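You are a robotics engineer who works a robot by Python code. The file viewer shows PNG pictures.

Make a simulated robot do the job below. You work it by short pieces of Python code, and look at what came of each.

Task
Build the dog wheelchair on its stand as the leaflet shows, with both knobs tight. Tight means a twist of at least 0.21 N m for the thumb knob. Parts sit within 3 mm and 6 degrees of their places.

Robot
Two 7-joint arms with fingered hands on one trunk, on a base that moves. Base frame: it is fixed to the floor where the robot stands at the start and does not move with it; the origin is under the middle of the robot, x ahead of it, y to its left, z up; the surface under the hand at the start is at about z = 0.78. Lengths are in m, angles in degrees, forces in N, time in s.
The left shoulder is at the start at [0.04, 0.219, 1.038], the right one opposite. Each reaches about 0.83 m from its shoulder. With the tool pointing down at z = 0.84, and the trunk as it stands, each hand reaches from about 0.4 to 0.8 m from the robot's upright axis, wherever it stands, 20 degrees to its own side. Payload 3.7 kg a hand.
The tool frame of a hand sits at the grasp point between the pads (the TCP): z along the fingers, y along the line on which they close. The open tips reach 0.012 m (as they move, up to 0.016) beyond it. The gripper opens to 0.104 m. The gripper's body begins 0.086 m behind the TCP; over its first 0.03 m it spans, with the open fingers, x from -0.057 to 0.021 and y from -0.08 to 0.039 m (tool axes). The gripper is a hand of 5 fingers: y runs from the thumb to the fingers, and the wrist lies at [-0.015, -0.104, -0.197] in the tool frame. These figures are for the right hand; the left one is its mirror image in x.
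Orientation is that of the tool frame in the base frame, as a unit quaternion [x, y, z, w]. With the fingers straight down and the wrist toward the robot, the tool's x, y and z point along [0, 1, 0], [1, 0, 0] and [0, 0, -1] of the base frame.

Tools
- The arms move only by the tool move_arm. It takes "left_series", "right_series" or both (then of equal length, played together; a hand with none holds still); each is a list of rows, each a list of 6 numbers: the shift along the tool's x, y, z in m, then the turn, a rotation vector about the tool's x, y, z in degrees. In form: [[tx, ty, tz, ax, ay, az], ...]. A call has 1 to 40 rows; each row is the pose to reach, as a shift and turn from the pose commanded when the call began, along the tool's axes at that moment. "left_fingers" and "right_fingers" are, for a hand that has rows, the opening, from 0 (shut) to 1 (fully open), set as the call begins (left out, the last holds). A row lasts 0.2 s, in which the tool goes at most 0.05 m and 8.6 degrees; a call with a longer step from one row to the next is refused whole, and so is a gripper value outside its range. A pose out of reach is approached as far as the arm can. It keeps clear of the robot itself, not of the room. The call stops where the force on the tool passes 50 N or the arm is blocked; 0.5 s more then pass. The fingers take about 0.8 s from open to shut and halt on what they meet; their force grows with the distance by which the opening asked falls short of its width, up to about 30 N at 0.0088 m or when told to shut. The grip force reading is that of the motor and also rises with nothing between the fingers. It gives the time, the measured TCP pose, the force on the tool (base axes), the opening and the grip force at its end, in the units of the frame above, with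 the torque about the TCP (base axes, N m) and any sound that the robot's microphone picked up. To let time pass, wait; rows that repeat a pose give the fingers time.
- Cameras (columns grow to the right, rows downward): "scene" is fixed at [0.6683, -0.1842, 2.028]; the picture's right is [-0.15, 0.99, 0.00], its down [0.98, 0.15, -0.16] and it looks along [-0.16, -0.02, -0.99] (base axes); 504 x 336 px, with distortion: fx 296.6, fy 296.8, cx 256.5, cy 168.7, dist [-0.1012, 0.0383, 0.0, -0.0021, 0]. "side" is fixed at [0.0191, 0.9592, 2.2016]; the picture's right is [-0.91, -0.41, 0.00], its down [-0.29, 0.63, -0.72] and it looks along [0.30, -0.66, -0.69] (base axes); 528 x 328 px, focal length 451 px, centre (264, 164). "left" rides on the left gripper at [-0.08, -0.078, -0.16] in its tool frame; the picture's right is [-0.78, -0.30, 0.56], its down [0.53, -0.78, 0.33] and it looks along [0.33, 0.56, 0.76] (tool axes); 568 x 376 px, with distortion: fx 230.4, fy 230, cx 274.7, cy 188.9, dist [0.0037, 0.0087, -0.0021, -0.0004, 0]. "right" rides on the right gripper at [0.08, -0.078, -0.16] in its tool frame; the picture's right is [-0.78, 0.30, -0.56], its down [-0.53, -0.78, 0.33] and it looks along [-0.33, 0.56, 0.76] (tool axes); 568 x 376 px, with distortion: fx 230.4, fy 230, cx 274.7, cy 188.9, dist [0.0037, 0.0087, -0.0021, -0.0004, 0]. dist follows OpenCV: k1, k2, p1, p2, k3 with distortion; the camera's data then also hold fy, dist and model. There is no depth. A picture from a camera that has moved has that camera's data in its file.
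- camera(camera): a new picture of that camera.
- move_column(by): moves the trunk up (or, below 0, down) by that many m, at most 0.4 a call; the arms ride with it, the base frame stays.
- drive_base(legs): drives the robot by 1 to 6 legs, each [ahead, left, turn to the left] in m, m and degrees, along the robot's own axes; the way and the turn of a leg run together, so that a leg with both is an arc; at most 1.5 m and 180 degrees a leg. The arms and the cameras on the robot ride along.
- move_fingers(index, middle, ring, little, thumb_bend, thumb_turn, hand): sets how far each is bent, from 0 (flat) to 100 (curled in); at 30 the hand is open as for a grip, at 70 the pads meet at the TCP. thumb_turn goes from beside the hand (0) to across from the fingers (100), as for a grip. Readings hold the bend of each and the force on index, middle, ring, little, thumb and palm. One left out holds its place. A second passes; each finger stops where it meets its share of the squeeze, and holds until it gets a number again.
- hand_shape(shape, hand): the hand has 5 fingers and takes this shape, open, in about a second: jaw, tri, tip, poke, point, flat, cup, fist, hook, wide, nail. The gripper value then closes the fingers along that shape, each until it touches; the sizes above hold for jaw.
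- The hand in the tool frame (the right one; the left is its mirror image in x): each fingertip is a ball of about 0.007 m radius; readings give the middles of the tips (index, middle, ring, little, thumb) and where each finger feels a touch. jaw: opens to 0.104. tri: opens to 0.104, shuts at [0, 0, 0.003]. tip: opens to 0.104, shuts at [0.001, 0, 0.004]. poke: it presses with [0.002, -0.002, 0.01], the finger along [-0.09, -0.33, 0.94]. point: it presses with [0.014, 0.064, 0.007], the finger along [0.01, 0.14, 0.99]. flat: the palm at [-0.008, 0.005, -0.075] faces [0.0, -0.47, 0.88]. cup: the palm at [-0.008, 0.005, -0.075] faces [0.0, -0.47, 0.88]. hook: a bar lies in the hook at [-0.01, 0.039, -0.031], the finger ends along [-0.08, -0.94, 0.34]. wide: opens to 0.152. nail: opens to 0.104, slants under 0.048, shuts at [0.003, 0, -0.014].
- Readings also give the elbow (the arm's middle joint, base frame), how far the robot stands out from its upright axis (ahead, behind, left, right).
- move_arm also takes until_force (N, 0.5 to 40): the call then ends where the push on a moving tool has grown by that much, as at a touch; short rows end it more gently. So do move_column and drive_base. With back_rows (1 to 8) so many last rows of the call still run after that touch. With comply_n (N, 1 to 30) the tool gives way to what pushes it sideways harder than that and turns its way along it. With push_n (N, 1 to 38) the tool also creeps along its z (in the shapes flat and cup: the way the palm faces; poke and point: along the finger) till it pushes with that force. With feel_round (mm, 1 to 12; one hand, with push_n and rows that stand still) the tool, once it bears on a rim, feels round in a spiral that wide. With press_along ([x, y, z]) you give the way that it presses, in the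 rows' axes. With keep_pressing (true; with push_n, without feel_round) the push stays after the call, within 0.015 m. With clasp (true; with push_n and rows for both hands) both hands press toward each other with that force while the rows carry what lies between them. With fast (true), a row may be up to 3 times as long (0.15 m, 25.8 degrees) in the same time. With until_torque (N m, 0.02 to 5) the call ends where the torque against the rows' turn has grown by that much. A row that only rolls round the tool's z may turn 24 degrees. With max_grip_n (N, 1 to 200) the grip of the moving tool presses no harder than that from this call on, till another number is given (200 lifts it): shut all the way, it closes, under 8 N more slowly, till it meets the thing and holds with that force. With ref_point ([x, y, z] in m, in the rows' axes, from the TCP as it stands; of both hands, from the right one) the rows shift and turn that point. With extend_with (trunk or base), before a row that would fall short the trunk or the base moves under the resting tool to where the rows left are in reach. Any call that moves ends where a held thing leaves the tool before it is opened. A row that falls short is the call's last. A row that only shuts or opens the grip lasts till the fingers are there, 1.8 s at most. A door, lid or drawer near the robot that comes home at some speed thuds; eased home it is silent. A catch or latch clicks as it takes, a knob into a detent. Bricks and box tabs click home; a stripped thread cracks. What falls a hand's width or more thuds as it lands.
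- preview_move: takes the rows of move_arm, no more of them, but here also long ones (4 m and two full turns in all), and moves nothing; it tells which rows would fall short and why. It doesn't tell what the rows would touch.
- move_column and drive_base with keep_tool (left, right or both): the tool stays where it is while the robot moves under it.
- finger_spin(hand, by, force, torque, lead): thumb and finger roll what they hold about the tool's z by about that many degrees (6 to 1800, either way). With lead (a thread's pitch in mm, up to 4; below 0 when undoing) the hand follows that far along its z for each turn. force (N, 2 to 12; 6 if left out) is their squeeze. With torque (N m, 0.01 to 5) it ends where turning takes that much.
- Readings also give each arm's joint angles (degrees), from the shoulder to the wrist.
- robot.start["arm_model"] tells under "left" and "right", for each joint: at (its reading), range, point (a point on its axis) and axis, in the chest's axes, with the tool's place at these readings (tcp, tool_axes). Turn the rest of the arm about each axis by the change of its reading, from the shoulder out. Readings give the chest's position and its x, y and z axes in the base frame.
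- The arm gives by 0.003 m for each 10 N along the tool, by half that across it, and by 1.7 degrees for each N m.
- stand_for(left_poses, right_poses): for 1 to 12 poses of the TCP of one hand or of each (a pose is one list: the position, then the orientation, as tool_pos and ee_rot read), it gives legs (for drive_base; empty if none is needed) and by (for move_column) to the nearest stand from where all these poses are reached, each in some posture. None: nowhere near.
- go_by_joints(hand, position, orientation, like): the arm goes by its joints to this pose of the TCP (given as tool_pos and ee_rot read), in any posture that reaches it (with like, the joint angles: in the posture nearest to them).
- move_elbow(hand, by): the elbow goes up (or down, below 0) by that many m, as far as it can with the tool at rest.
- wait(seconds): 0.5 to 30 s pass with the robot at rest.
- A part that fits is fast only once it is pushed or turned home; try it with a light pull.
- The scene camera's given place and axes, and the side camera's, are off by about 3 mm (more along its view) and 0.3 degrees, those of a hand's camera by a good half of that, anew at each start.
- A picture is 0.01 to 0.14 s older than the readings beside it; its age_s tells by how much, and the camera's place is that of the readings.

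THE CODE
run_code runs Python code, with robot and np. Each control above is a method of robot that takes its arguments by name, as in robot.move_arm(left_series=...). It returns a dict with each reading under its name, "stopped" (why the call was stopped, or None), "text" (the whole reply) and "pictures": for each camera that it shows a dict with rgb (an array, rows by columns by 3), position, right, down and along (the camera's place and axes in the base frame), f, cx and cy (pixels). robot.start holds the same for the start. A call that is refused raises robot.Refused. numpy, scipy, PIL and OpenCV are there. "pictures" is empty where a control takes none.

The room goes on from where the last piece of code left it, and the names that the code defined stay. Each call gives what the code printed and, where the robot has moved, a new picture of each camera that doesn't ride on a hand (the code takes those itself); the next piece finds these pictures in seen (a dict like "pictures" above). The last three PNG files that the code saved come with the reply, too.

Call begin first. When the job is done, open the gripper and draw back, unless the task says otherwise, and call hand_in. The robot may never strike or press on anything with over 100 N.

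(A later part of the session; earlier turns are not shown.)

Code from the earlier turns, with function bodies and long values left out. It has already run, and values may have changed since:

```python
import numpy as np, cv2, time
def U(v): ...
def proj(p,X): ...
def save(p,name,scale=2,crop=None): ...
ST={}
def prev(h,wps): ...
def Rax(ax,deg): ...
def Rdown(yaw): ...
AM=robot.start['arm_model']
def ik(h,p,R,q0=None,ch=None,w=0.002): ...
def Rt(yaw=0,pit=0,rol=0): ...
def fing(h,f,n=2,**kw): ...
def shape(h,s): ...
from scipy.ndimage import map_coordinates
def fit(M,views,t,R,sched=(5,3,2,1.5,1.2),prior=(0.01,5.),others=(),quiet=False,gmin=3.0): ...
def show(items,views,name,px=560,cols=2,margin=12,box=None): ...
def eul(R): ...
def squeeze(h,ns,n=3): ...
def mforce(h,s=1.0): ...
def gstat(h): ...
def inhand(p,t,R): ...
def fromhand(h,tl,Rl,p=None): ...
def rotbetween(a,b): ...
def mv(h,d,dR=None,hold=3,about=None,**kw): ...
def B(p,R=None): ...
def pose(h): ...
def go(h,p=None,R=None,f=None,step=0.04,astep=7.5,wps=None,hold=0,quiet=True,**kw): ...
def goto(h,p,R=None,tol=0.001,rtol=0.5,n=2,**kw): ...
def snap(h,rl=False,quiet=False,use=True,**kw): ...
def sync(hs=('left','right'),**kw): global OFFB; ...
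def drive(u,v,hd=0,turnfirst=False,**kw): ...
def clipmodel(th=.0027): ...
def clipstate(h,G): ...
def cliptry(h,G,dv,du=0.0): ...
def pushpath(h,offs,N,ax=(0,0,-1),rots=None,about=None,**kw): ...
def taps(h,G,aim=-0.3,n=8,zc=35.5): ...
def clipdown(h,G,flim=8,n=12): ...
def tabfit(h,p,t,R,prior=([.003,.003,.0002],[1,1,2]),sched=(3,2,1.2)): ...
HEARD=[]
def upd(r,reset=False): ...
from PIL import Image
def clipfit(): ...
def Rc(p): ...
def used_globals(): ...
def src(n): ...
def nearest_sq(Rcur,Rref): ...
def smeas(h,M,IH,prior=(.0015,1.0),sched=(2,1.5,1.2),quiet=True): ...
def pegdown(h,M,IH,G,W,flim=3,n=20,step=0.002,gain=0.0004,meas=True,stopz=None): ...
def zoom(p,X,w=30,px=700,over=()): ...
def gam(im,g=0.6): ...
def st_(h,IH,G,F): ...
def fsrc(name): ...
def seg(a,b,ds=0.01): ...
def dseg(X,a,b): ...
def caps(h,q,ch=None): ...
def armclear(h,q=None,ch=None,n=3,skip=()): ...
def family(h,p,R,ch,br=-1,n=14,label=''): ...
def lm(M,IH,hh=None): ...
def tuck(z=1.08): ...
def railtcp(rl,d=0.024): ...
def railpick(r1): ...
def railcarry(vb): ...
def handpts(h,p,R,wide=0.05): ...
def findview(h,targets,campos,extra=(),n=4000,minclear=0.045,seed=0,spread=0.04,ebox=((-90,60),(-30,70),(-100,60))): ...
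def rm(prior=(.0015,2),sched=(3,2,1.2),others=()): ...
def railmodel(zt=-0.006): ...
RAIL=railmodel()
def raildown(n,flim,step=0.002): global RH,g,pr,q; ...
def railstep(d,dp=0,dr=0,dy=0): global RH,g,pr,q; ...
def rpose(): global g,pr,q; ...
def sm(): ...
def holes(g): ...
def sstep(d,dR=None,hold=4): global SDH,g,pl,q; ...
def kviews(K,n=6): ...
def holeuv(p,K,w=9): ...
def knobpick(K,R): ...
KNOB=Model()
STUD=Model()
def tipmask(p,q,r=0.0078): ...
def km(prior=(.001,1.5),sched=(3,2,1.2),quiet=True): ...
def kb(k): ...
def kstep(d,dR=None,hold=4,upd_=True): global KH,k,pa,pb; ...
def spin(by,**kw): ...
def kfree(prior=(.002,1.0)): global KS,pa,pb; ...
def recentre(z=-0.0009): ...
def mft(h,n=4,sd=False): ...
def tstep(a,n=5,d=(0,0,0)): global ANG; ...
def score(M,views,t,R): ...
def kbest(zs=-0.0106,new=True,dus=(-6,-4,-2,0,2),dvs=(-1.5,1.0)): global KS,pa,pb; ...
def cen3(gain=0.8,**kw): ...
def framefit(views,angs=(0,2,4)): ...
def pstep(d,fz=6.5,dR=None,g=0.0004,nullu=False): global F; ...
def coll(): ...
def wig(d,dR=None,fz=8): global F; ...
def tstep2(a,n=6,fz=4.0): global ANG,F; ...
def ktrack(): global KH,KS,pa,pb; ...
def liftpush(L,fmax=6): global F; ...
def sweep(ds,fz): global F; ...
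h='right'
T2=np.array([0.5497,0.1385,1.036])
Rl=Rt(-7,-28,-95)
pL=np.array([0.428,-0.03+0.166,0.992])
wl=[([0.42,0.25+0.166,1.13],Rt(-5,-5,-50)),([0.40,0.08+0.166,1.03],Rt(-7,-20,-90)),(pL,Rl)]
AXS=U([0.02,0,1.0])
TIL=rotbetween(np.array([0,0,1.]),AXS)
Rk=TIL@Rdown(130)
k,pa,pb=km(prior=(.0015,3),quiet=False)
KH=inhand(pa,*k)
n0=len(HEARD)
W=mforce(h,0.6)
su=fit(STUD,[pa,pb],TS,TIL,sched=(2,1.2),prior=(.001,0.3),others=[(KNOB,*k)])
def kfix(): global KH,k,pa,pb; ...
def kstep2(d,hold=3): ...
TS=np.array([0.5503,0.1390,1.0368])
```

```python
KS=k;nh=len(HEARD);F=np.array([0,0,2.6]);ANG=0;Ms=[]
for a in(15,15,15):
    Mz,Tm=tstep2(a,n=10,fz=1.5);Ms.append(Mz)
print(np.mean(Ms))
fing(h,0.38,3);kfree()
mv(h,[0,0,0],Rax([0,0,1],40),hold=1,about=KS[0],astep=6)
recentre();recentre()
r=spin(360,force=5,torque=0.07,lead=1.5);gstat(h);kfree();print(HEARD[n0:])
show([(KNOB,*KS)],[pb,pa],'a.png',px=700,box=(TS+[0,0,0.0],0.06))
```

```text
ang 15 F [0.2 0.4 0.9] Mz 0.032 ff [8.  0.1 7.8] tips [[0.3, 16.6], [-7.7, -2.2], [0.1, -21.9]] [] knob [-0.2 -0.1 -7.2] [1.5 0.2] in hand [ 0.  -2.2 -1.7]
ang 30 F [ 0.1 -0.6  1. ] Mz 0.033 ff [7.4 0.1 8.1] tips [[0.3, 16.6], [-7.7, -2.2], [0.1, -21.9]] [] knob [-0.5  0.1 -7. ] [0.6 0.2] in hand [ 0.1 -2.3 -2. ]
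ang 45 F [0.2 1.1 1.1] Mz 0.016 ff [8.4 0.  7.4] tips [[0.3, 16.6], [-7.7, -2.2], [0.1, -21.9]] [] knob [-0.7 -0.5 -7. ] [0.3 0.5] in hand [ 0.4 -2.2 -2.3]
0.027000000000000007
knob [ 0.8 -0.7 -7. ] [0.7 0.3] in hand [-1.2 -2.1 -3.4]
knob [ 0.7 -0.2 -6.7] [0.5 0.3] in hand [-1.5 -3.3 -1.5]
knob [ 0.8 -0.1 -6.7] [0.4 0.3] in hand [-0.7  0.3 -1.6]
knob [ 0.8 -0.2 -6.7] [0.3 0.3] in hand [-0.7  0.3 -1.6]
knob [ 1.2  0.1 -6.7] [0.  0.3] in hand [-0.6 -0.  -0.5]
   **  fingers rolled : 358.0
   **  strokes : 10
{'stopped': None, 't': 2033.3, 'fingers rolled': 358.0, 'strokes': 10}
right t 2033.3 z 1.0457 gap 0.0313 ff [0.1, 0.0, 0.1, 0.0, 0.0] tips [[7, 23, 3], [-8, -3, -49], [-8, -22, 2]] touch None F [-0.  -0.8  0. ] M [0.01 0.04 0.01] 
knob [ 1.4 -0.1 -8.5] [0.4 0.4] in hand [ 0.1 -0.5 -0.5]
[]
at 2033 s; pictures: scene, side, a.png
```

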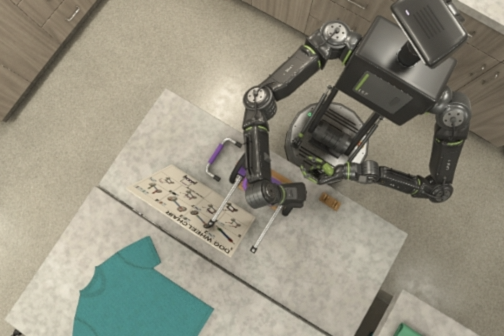

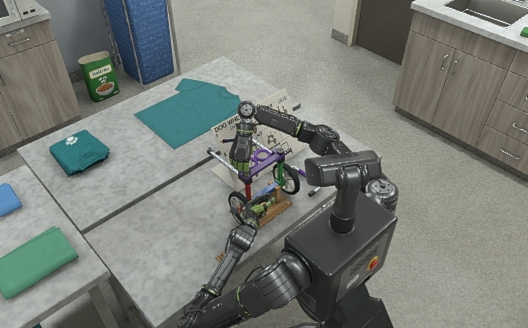

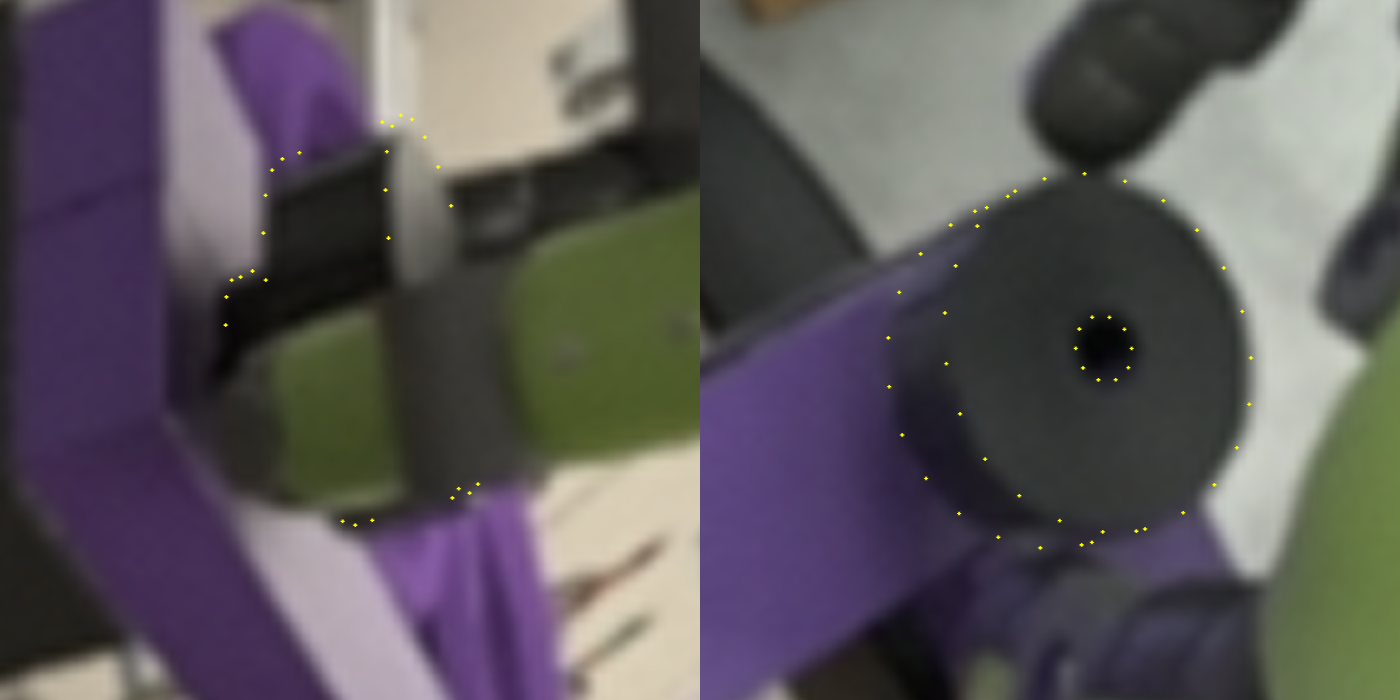

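```python
fing(h,0.38,2);recentre()
r=spin(400,force=5,torque=0.07,lead=1.5);gstat(h);kfree();print(HEARD[n0:])
if not r['stopped']:
    fing(h,0.38,2);recentre()
    r=spin(400,force=5,torque=0.07,lead=1.5);gstat(h)
kbest(zs=-0.011,dus=(-4,-2,0,1.5),dvs=(0,));print(HEARD[n0:])
show([(KNOB,*KS)],[pb,pa],'a.png',px=700,box=(TS+[0,0,0.0],0.06))
```

```text
knob [ 1.3 -0.  -8.7] [0.4 0.6] in hand [-0.  -0.4 -0.4]
knob [ 1.6  0.3 -9.2] [0.8 0.6] in hand [-0.2 -0.6 -0.9]
   **  fingers rolled : 400.0
   **  strokes : 11
{'stopped': None, 't': 2059.6, 'fingers rolled': 400.0, 'strokes': 11}
right t 2059.6 z 1.0403 gap 0.0278 ff [0.1, 0.0, 0.1, 0.1, 0.1] tips [[9, 21, 4], [-9, -2, -49], [-9, -22, 4]] touch None F [-0.1 -0.3  0.1] M [0.01 0.04 0.  ] 
knob [ 1.  -0.4 -9.8] [1.1 0.3] in hand [-0.2 -0.5 -1.7]
[]
knob [ 1.1 -0.4 -9.9] [0.9 0.2] in hand [-0.1 -0.4 -1.5]
knob [  1.2  -0.4 -10. ] [1. 0.] in hand [-0.8 -1.2 -1.1]
   **  fingers rolled : 251.0
   **  strokes : 6
{'stopped': 'the twist at the wrist rose to the torque asked for', 't': 2075.9, 'fingers rolled': 251.0, 'strokes': 6}
right t 2075.9 z 1.0411 gap 0.0381 ff [0.1, 0.0, 0.0, 0.0, 0.0] tips [[0, 24, 3], [-9, -3, -50], [2, -26, 3]] touch None F [0.3 0.4 0. ] M [ 0.01  0.02 -0.02] the twist at the wrist rose to the torque asked for
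knob [  2.   -0.1 -10.3] [-0.6  0.2] in hand [-0.6 -1.1 -0.6] score [1.34 1.34 1.25 1.07]
[]
at 2076 s; pictures: scene, side, a.png
```

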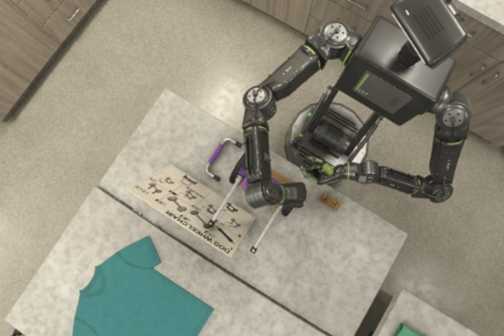

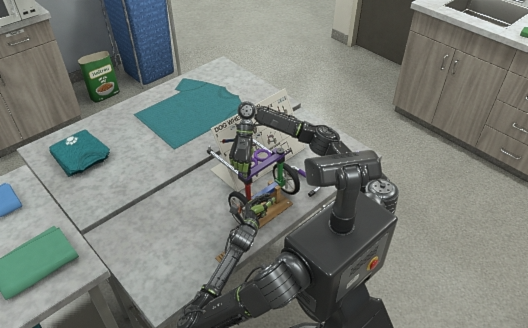

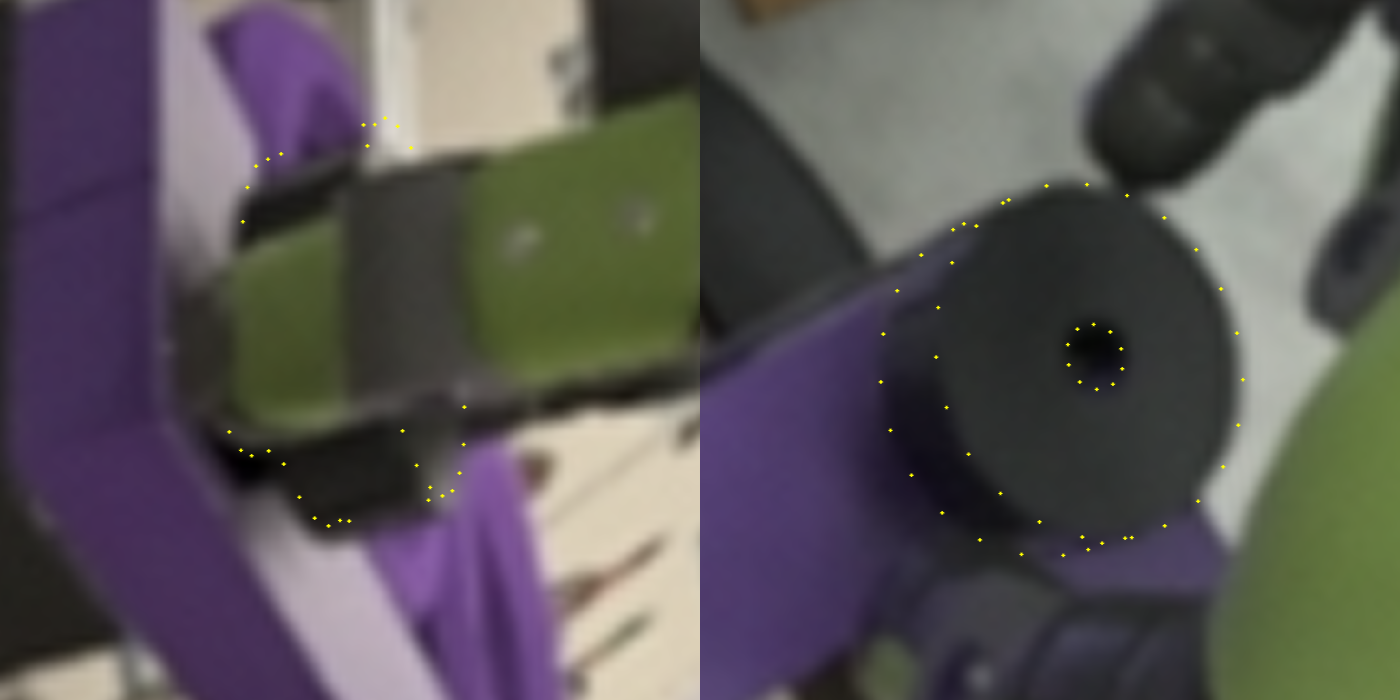

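```python
KSB=KS;TSB=TS.copy()
fing(h,0.42,3);mv(h,[0,0,0.05],hold=1,step=0.01)
shape(h,'poke')
x=prev(h,[([0.60,0.10,1.13],Rdown(90)),([0.68,0.05,1.10],Rdown(20))])
go(h,wps=[([0.60,0.10,1.13],Rdown(90)),([0.68,0.05,1.10],Rdown(20))],step=0.02,hold=1);print(armclear(h),ST['right_joint angles'])
pr=snap('right',True);pl=snap('left',True)
save(pr,'b.png',2.5)
RG=fit(RAIL,[pr,pl],np.array([0.549,-0.031,0.997]),Rax([0,1,0],2.5),sched=(6,4,3,2,1.2),prior=(.0015,3))
RR=fit(RAIL,[pr,pl],np.array([0.551,0.139,0.997]),Rax([0,1,0],2.5),sched=(6,4,3,2,1.2),prior=(.0015,3))
for x in(RG,RR): print(x[0].round(4),np.round(eul(x[1]),1),(x[0]+x[1]@[0.23,0,0.018]).round(4))
show([(RAIL,*RG),(RAIL,*RR)],[pr,pl],'a.png',px=800,box=([0.68,0.055,0.99],0.34))
```

```text
every row is in reach
right fingertips at the last pose, as now bent (base frame): [[0.648, -0.213, 1.096], [0.642, -0.224, 1.142], [0.637, -0.24, 1.151], [0.634, -0.254, 1.157], [0.645, -0.203, 1.137]]
[(175, 'fore', 'green'), (175, 'wrist', 'green'), (178, 'hand', 'saddle')] [96.0, 33.8, -77.2, 71.4, 78.3, -71.4, 17.8]
reloc right n 127 med 0.19 dx [ 0.99 -0.63  1.76 -0.03 -0.04  0.02]
reloc left n 47 med 0.17 dx [-1.49  1.4  -0.57  0.13 -0.01  0.01]
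fit n 219 med 0.32 inl 0.64 t [ 0.549  -0.0318  0.999 ] d [-0.02 -0.78  1.96 -0.97  0.66 -0.38] sd [0.2  0.26 0.21 0.66 0.08 0.12]
fit n 278 med 0.4 inl 0.59 t [0.5496 0.1399 0.9972] d [-1.43  0.94  0.2   3.63 -1.38 -0.85] sd [0.09 0.09 0.13 0.35 0.09 0.05]
[ 0.549  -0.0318  0.999 ] [-0.4  3.2 -1. ] [ 0.7796 -0.0332  1.0043]
[0.5496 0.1399 0.9972] [-0.7  1.1  3.6] [0.7799 0.1358 1.0106]
at 2084 s; pictures: scene, side, b.png, a.png
```

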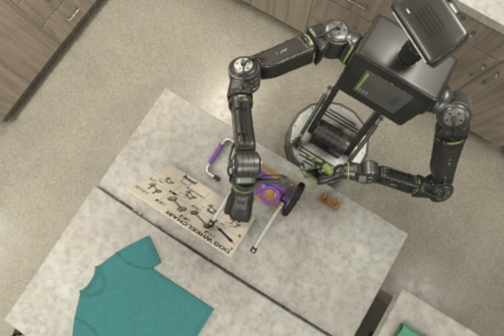

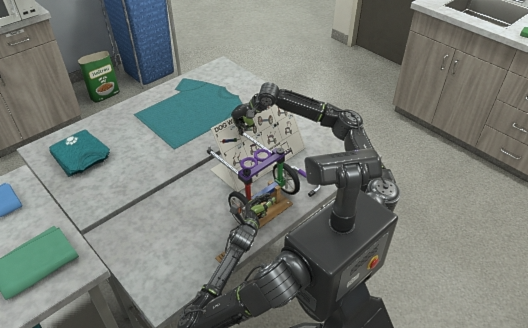

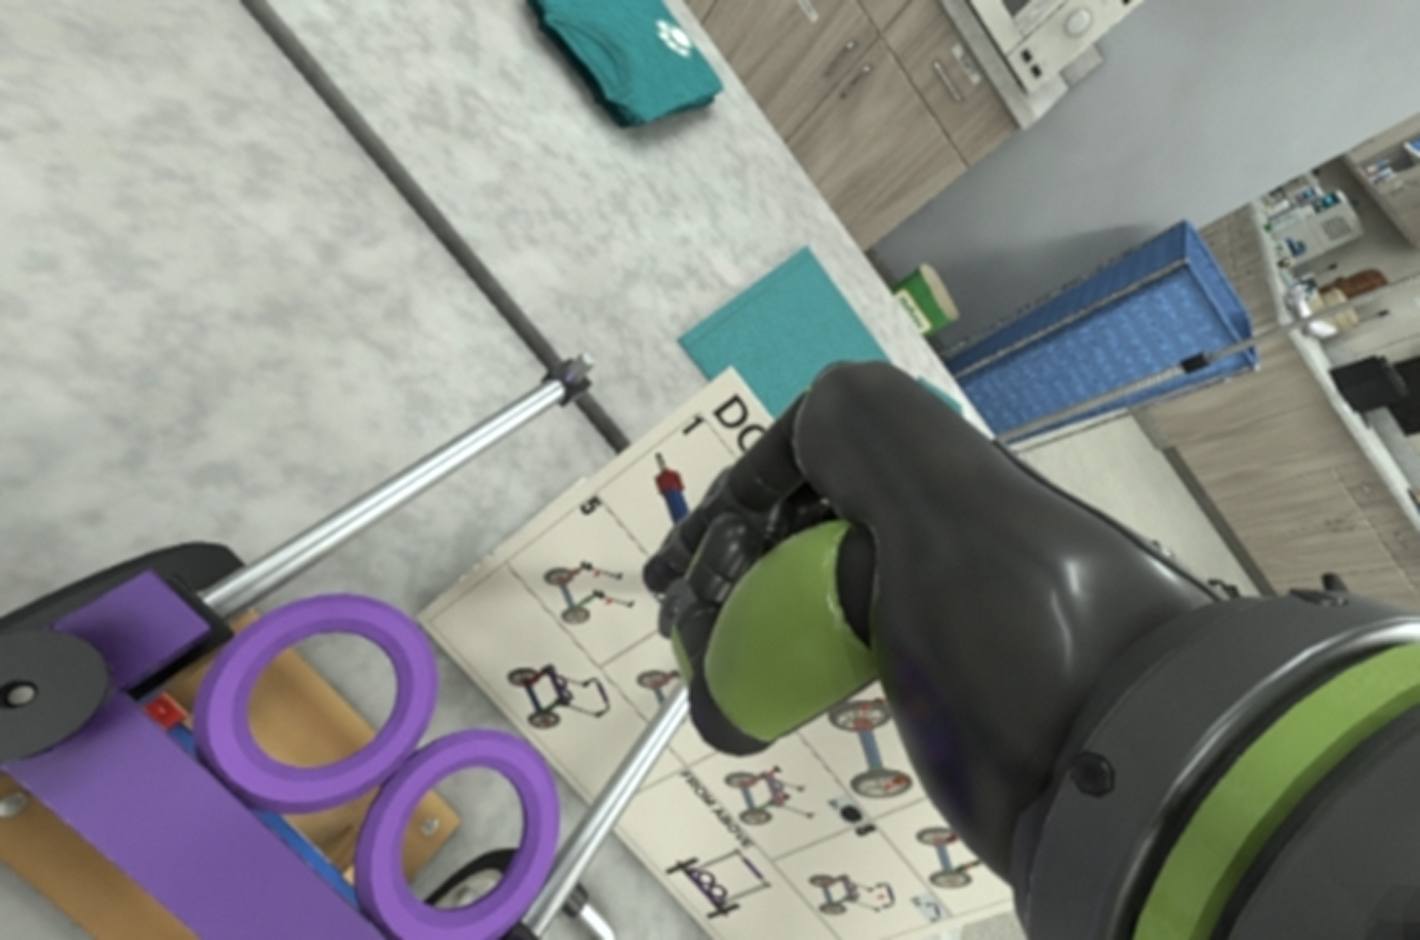

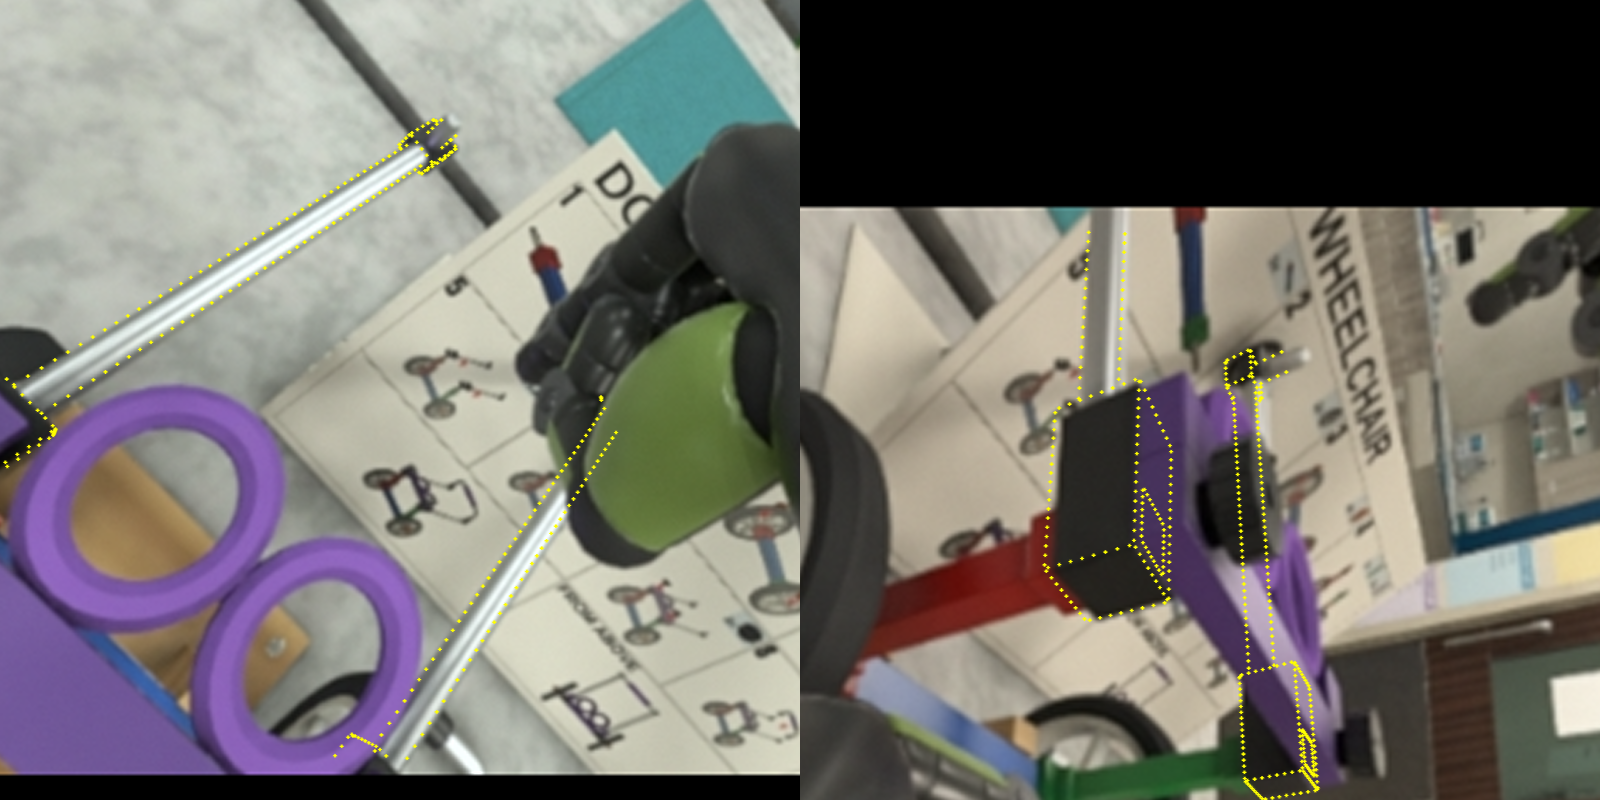

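```python
Rp=Rdown(0)
def tipw(h,i=0):
    p,R=pose(h);return p+R@np.array(ST[h+'_fingertips'][i])
tl=np.array(ST['right_fingertips'][0]);print(tl)
tg=np.array([0.705,-0.0325-0.019,0.9855])
goto(h,tg+[0,0,0.10]-Rp@tl,Rp,step=0.02)
goto(h,tg+[0,0,0.03]-Rp@tl,Rp,step=0.01)
def railfit(g0,views,prior=([.0008,.0008,.0008],[.1,1.5,1.5]),sched=(4,3,2,1.2)):
    g_=fit(RAIL,views,g0[0],g0[1],sched=sched,prior=prior,quiet=True);return g_
pr=snap('right',True,quiet=True);pl=snap('left',True,quiet=True)
RG=railfit((np.array([0.549,-0.0315,0.9975]),Rax([0,1,0],2.2)),[pr,pl]);print(RG[0].round(4),eul(RG[1]).round(2),(RG[0]+RG[1]@[0.155,0,-0.006]).round(4),tipw(h).round(4))
show([(RAIL,*RG)],[pr,pl],'a.png',px=800,box=([0.70,-0.03,0.99],0.24))
```

```text
[ 0.0029 -0.0007  0.0025]
right at [ 0.7051 -0.0544  1.0881] err [-0.6  0.   0.1] [0. 0. 0.] F [-0.7  0.1  0.4] gap 0.0002 q [95, 38, -78, 65, 71, -72, 27]
right at [ 0.7051 -0.0544  1.0185] err [-0.6  0.   0.5] [0.1 0.  0. ] F [-0.6  0.2  0.4] gap 0.0002 q [88, 40, -80, 69, 68, -65, 30]
[ 0.549  -0.0306  0.9988] [-0.74  2.18  0.02] [ 0.7036 -0.0326  0.9869] [ 0.7032 -0.0509  1.0167]
at 2088 s; pictures: scene, side, a.png
```

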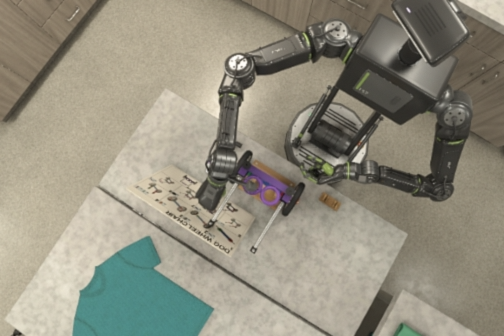

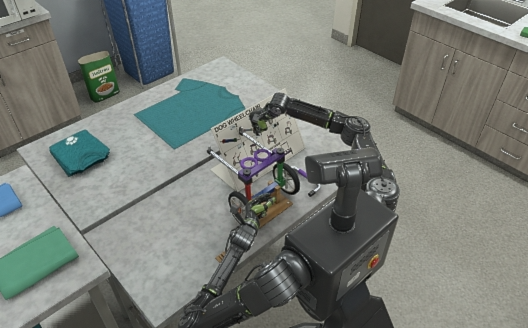

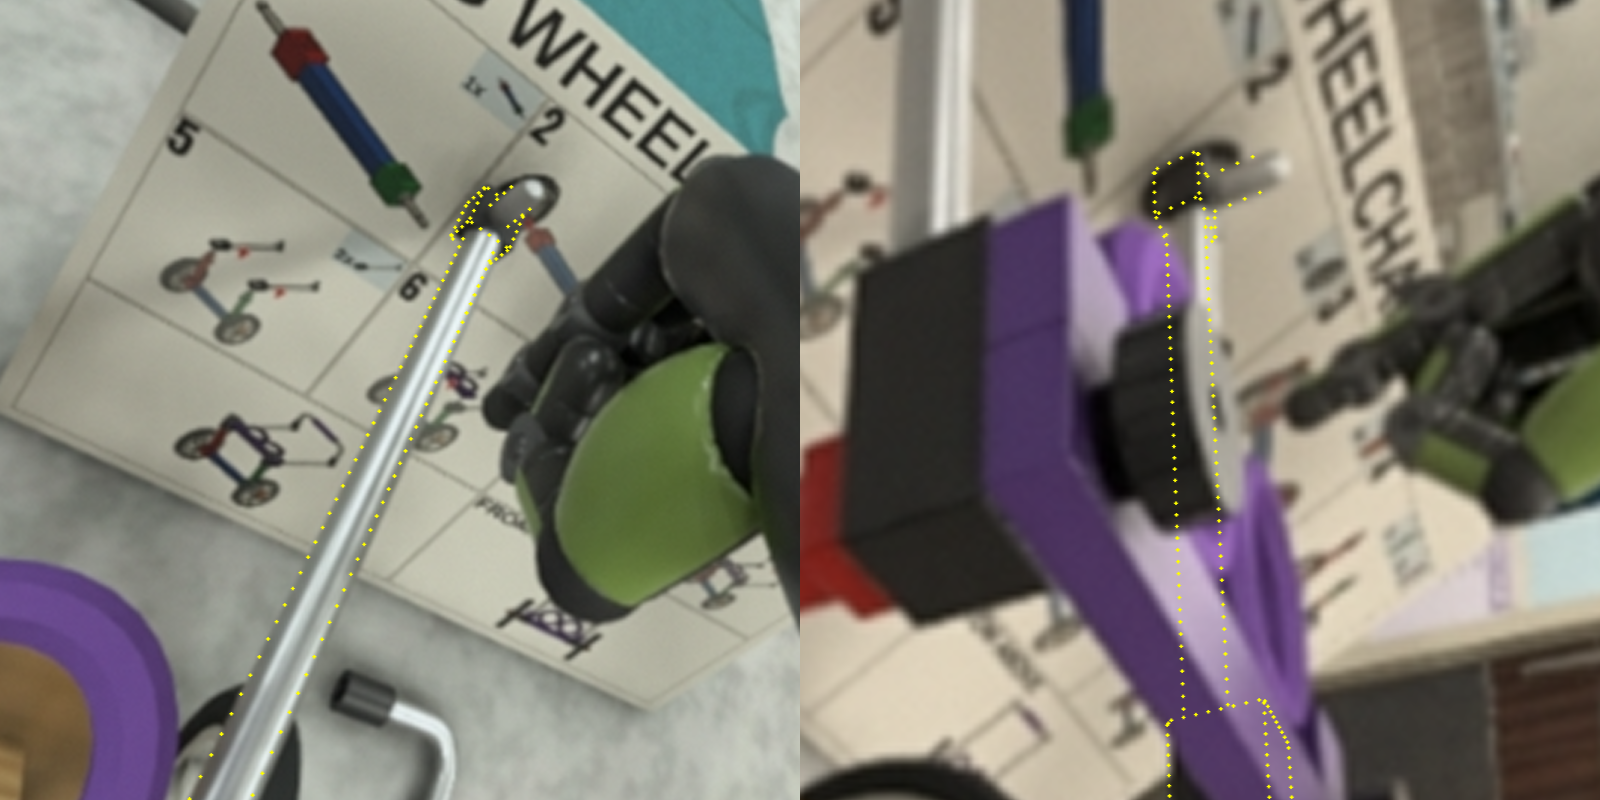

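```python
nh=len(HEARD)
mv(h,[0,0,0.9868-tipw(h)[2]],hold=2,step=0.008)
W=mforce(h,2.0);print(W.round(2))
def rg():
    global RG,pr
    pr=snap('right',True,quiet=True);RG=railfit(RG,[pr],prior=([.0003,.0003,.0003],[.05,.1,1.5]),sched=(3,2,1.2));return eul(RG[1])[0].round(2),((RG[0]+RG[1]@[0.155,0,-0.006])[1]*1e3).round(1),(tipw(h)*1e3).round(1)
print(rg())
mv(h,[0,0.003,0],hold=1)
for i in range(9):
    F=mv(h,[0,0.001,0],hold=10)-W;print(F.round(2),rg(),ST['right_finger forces'][0],HEARD[nh:])
    if F[1]<-0.55 or len(HEARD)>nh or eul(RG[1])[0]>0.9: break
```

```text
[ 0.02 -0.04  0.2 ]
(np.float64(-0.8), np.float64(-32.6), array([703.7, -50.9, 985.8]))
[ 0.08 -0.12 -0.29] (np.float64(-0.8), np.float64(-32.4), array([703.9, -46.8, 985.3])) 0.1 []
[-0.1   0.02 -0.17] (np.float64(-0.82), np.float64(-32.4), array([703.8, -46.1, 985.3])) 0.1 []
[-0.2  -1.42  0.11] (np.float64(-0.68), np.float64(-31.9), array([705.4, -46.2, 985.1])) 1.6 []
at 2099 s; pictures: scene, side
```

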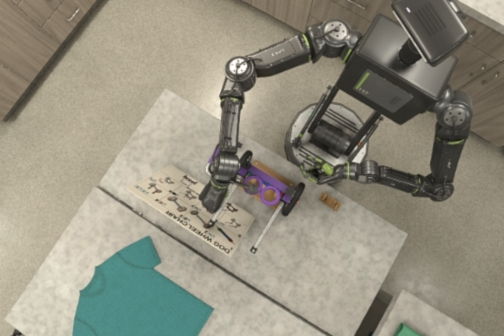

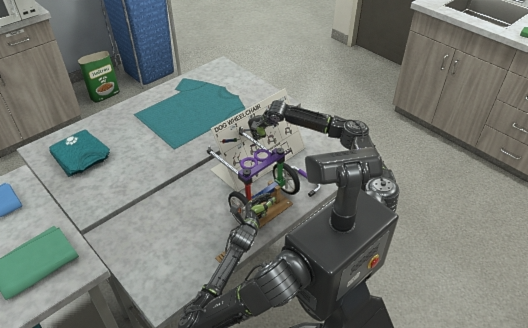

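```python
F=mv(h,[0,-0.006,0],hold=3)-W;print(F.round(2),rg(),HEARD[nh:])
mv(h,[-0.01,-0.002,0.11],hold=1,step=0.02)
shape(h,'tri');fing(h,0.42,3)
TS=TSB
Rk=Rax([0,1,0],0.5)@Rdown(115)
KT=np.array([0.0005,0.0005,-0.0018])
tk=KSB[0]-Rk@KT
go(h,wps=[([0.62,0.04,1.12],Rdown(60)),(tk+[0,0,0.05],Rk)],step=0.02,hold=1)
from scipy.spatial import cKDTree
Xr=np.vstack([handpts('right',tk,Rdown(y)) for y in(115,95,75)])
print(fsrc('handpts'))
for yw in(-90,-70,-50,-30):
  for u_ in(0.665,0.69):
    R_=Rt(yw,0,0);p_=np.array([u_,0.138-0.014,0.988]);Xl=handpts('left',p_,R_)
    q_,e_=ik('left',p_,R_)
    print(yw,u_,'hand-hand',cKDTree(Xr).query(Xl)[0].min().round(3),'ik',round(e_,2),q_.round(),armclear('left',q_,n=2))
```

```text
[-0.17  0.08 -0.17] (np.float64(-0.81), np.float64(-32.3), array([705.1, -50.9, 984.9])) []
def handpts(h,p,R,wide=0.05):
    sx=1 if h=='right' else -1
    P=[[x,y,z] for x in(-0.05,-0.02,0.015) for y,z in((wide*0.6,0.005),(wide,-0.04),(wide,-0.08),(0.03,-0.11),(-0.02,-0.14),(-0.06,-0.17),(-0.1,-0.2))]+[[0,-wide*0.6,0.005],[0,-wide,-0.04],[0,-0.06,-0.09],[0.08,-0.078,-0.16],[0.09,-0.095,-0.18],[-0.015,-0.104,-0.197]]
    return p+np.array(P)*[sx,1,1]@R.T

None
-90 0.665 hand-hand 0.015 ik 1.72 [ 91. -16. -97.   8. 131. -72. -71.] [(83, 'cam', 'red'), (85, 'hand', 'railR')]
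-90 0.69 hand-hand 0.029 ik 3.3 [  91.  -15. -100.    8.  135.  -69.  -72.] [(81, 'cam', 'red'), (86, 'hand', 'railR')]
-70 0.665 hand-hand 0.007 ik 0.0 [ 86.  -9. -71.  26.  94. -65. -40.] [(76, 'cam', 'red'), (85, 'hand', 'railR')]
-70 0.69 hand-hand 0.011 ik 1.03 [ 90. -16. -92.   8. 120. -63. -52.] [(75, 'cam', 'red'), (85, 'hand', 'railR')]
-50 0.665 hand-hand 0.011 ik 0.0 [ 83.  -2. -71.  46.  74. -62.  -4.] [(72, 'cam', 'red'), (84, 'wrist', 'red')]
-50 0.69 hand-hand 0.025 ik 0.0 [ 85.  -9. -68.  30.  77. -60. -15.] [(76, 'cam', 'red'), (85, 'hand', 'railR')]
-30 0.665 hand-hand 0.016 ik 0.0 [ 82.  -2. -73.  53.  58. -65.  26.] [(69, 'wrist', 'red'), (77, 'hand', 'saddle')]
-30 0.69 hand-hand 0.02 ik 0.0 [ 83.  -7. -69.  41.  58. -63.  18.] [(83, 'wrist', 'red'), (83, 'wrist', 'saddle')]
at 2110 s; pictures: scene, side
```

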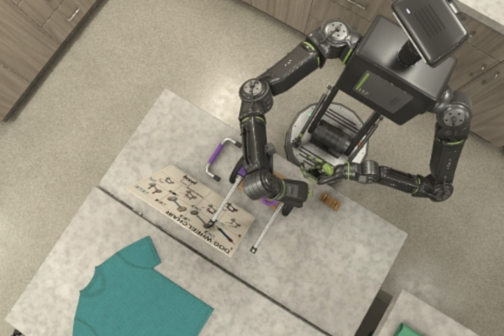

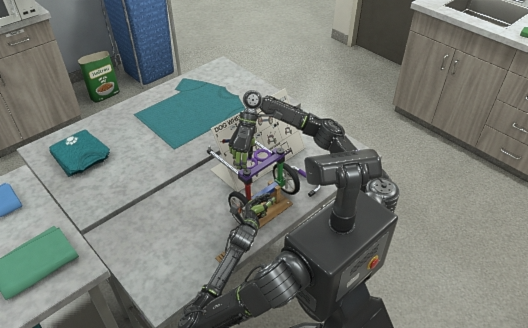

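```python
fl=U([0.09,-0.33,0.94]);tll=np.array([-0.002,0.0,0.003])
for ry in((120,100,80),(30,10,-10)):
  Xr=np.vstack([handpts('right',tk,Rdown(y),wide=0.06) for y in ry]);kd=cKDTree(Xr);res=[]
  for yw in(-110,-100,-90,-80,-70,-60,-50):
    for pit in(20,30,40,50):
      for rol in(-30,-15,0,15,30):
        for u_ in(0.675,0.70):
          R_=Rt(yw,pit,rol);f_=R_@fl
          lean=np.degrees(np.arctan2(-f_[1],-f_[2]))
          if lean>25: continue
          p_=np.array([u_,0.138-0.014,0.986])-R_@tll;Xl=handpts('left',p_,R_,wide=0.05)
          d_=kd.query(Xl)[0].min()
          if d_<0.07: continue
          res.append((d_,yw,pit,rol,u_,lean,p_,R_))
  res.sort(key=lambda x:-x[0]);n_=0
  for d_,yw,pit,rol,u_,lean,p_,R_ in res:
    q_,e_=ik('left',p_,R_);rg_=np.array(AM['left']['range']);mg=np.minimum(q_-rg_[:,0],rg_[:,1]-q_).min()
    if e_<0.15 and mg>6 and q_[3]>25:
      print(ry,yw,pit,rol,u_,'lean',round(lean),'hh',round(d_,3),q_.round(),armclear('left',q_,n=2));n_+=1
      if n_>=6: break
```

```text
(30, 10, -10) -50 30 -30 0.675 lean 22 hh 0.073 [  84.    6. -104.   37.   -3.   42.  116.] [(78, 'hand', 'railR'), (91, 'wrist', 'railR')]
(30, 10, -10) -60 40 -15 0.7 lean 22 hh 0.072 [ 78.   4. -89.  30. -13.  44.  99.] [(77, 'hand', 'railR'), (80, 'cam', 'saddle')]
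at 2110 s; pictures: none, as the robot has not moved
```

```python
Rk=Rax([0,1,0],0.5)@Rdown(45)
tk=KSB[0]-Rk@KT
goto(h,tk+[0,0,0.04],Rk,step=0.015);print(armclear(h))
goto(h,tk+[0,0,0.025],Rk,step=0.01)
kbest(zs=-0.0106,dus=(-4,-2,0,1.5),dvs=(0,))
ih=inhand(pa,*KS)[0];mv(h,pa['tool'][1]@(ih-KT-[0,0,0.011]),hold=2);kfree()
cen3(0.95,until_force=3);cen3()
nh=len(HEARD)
squeeze(h,[3,8],3);F=mv(h,[0,0,0],hold=4);print(F.round(1))
show([(KNOB,*KS)],[pa,pb],'b.png',px=700,margin=45)
```

```text
right at [0.5524 0.1383 1.0805] err [ 0.2  0.1 -0.2] [ 0.1  0.  -0.1] F [-0.6  0.5 -0.3] gap 0.0441 q [92, 39, -74, 100, 84, -71, 16]
[(142, 'hand', 'red'), (154, 'wrist', 'red'), (155, 'hand', 'saddle')]
right at [0.5522 0.1381 1.066 ] err [ 0.  -0.1  0.2] [-0.  -0.  -0.1] F [0.3 0.2 0.2] gap 0.0441 q [90, 40, -75, 100, 83, -70, 16]
knob [  0.5  -0.6 -10.8] [0.8 0.2] in hand [-0.  -0.2 23.7] score [1.44 1.44 1.44 1.36]
knob [  0.5  -0.6 -10.8] [1.  0.4] in hand [-1.   1.5  9.4]
knob [  0.3  -0.6 -10.7] [1.2 0.1] in hand [ 1.  -0.1 -1.1]
knob [  0.4  -0.5 -10.8] [1.4 0. ] in hand [-0.5  0.2 -2.5]
right t 2118.1 z 1.0398 gap 0.0234 ff [1.7, 1.3, 0.0, 0.0, 3.4] tips [[8, 19, 4], [-9, 19, 4], [0, -20, 2]] touch [[6.2, 14.6, 4.5], [-5.5, 13.4, 4.0], [0.8, -14.7, 3.4]] F [ 0.5 -0.2  0.1] M [0.   0.02 0.  ] 
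right t 2119.2 z 1.0398 gap 0.0231 ff [4.0, 3.6, 0.1, 0.0, 7.0] tips [[8, 19, 4], [-9, 18, 4], [0, -20, 2]] touch [[6.4, 14.0, 4.3], [-6.2, 13.4, 4.3], [0.9, -14.1, 2.9]] F [-0.3 -0.1 -0.4] M [ 0.03 -0.01  0.02] 
[0.3 0.  0. ]
at 2120 s; pictures: scene, side, b.png
```

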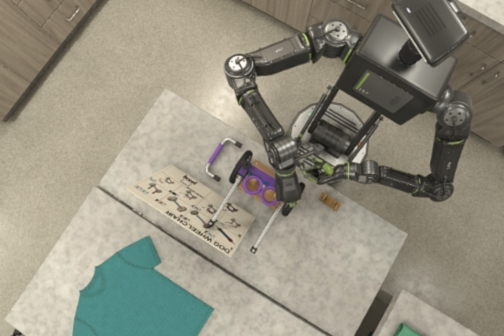

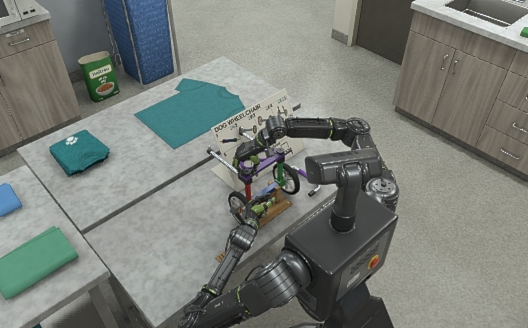

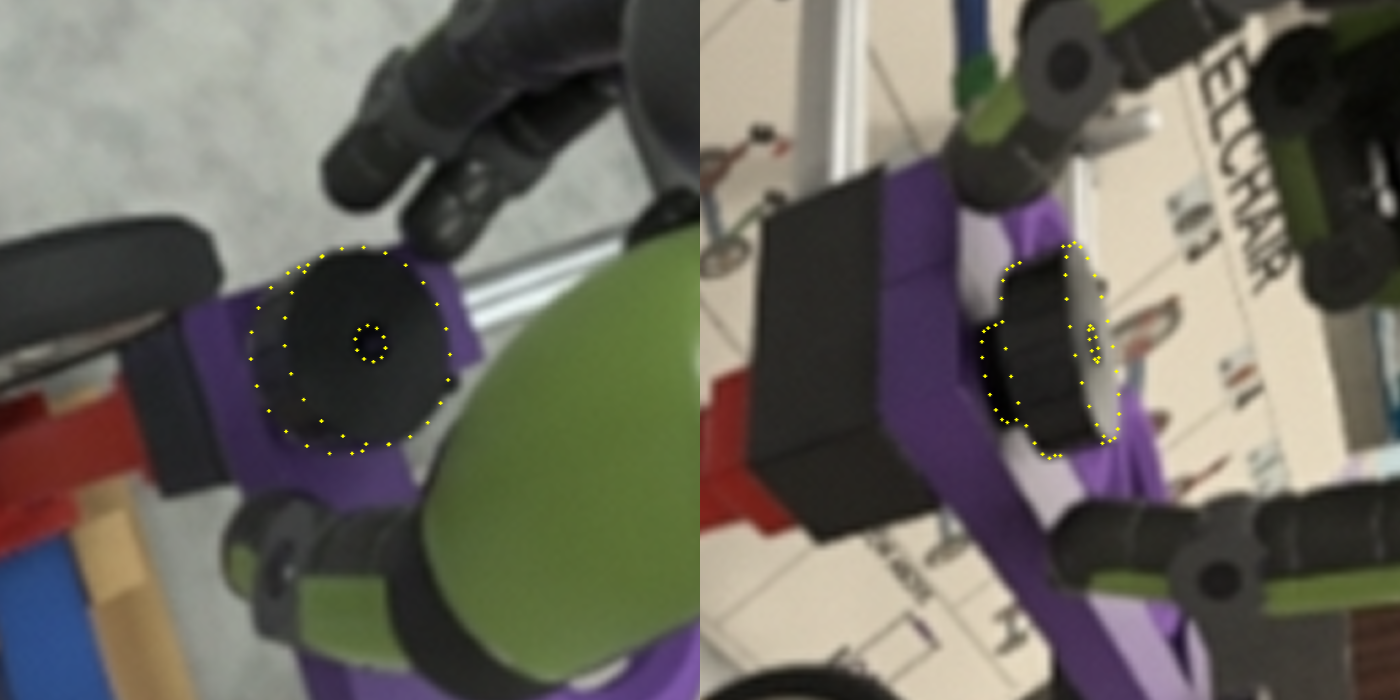

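```python
squeeze(h,[14,20],3);F=mv(h,[0,0,0],hold=4);print(F.round(1))
ANG=0;LOG=[];IMS=[];last=-1
for a in(2,2,2,3,3,4,4,4,4,4):
    Mz,Tm=tstep2(a,fz=1.0);IMS.append((ANG,Mz,pb,KS))
    if Mz>0.165 or np.linalg.norm(F[:2])>2.5 or len(HEARD)>nh or Tm[2,0]>1.6 or Mz<last-0.05: break
    last=Mz
def unwrap(p,K,n=360,a0=60,a1=200):
    th=np.radians(np.linspace(a0,a1,n));zs=np.linspace(-0.0015,-0.0085,20)
    X=K[0]+np.stack([np.outer(np.ones(20),np.cos(th))*0.0147,np.outer(np.ones(20),np.sin(th))*0.0147,np.outer(zs,np.ones(n))],-1)
    uv=proj(p,X.reshape(-1,3));im=p['rgb'].astype(float).mean(2)
    return map_coordinates(im,[uv[:,1],uv[:,0]],order=3).reshape(20,n)
st=np.vstack([np.vstack([unwrap(x[2],x[3]),np.zeros((2,360))]) for x in IMS])
Image.fromarray(np.clip((st-10)*5,0,255).astype(np.uint8)).resize((1440,st.shape[0]*4)).save('a.png')
```

```text
right t 2121.0 z 1.0398 gap 0.0228 ff [5.9, 5.6, 0.0, 0.0, 12.3] tips [[9, 19, 4], [-9, 17, 3], [1, -19, 3]] touch [[6.2, 13.8, 4.0], [-6.8, 12.7, 3.0], [1.7, -13.9, 3.1]] F [ 0.1 -0.4 -0.5] M [ 0.02 -0.03  0.06] 
right t 2121.7 z 1.0398 gap 0.0206 ff [8.9, 8.4, 0.0, 0.1, 17.8] tips [[9, 17, 4], [-9, 17, 3], [1, -19, 3]] touch [[6.7, 14.4, 3.5], [-8.2, 12.9, 2.5], [-0.4, -13.7, 2.8]] F [ 0.2 -0.4  0. ] M [0.01 0.01 0.05] 
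[ 0.1 -0.1 -0.1]
ang 2 F [-2.1  0.7 -0.2] Mz 0.105 ff [11.7  8.2 19.9] tips [[10.4, 16.7], [-8.7, 16.9], [-0.7, -18.5]] [] knob [  0.7  -0.6 -11. ] [ 1.1 -0. ] in hand [ 0.   0.5 -2.4]
ang 4 F [-0.4  0.4  2.4] Mz 0.147 ff [11.8  8.9 20.8] tips [[7.4, 18.7], [-8.7, 16.9], [-0.7, -18.5]] [] knob [  0.6  -0.3 -10.8] [ 1.3 -0.2] in hand [-0.3  0.3 -2.9]
ang 6 F [-0.7  2.1  0.3] Mz 0.118 ff [12.   9.3 20. ] tips [[7.4, 18.7], [-7.6, 16.8], [-0.7, -18.5]] [] knob [  0.6  -0.  -10.8] [ 1.1 -0.4] in hand [ 0.4  0.2 -3.2]
ang 9 F [0.  0.1 0.6] Mz 0.132 ff [10.5  9.  19.6] tips [[8.8, 18.3], [-8.2, 17.3], [-0.9, -19.5]] [] knob [  0.4  -0.  -10.8] [ 1.  -0.5] in hand [ 0.1  0.3 -3.1]
ang 12 F [ 0.4 -0.4  0.4] Mz 0.142 ff [12.1  7.7 20. ] tips [[9.7, 17.1], [-8.1, 17.2], [0.0, -19.7]] [] knob [  0.4  -0.  -11. ] [ 0.8 -0.4] in hand [ 0.6  0.3 -2.7]
ang 16 F [-0.1 -2.   1. ] Mz 0.160 ff [11.7  7.7 20.6] tips [[7.9, 16.9], [-7.5, 17.3], [0.9, -20.1]] [] knob [  1.2  -0.3 -11.1] [ 0.9 -0.4] in hand [ 0.   0.2 -2.6]
ang 20 F [ 0.1 -0.8  0.6] Mz 0.122 ff [11.8  8.1 20.2] tips [[8.7, 16.7], [-7.5, 17.3], [-0.0, -19.3]] [] knob [  0.1  -0.3 -11. ] [ 1.  -0.2] in hand [ 0.2  0.3 -2.7]
ang 24 F [-0.2 -1.6  3.1] Mz 0.175 ff [11.9  8.2 21.7] tips [[8.9, 16.7], [-7.5, 17.3], [-1.0, -19.6]] [] knob [  0.9   0.  -10.9] [ 1.  -0.2] in hand [ 0.2  0.6 -2.8]
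at 2144 s; pictures: scene, side, a.png
```

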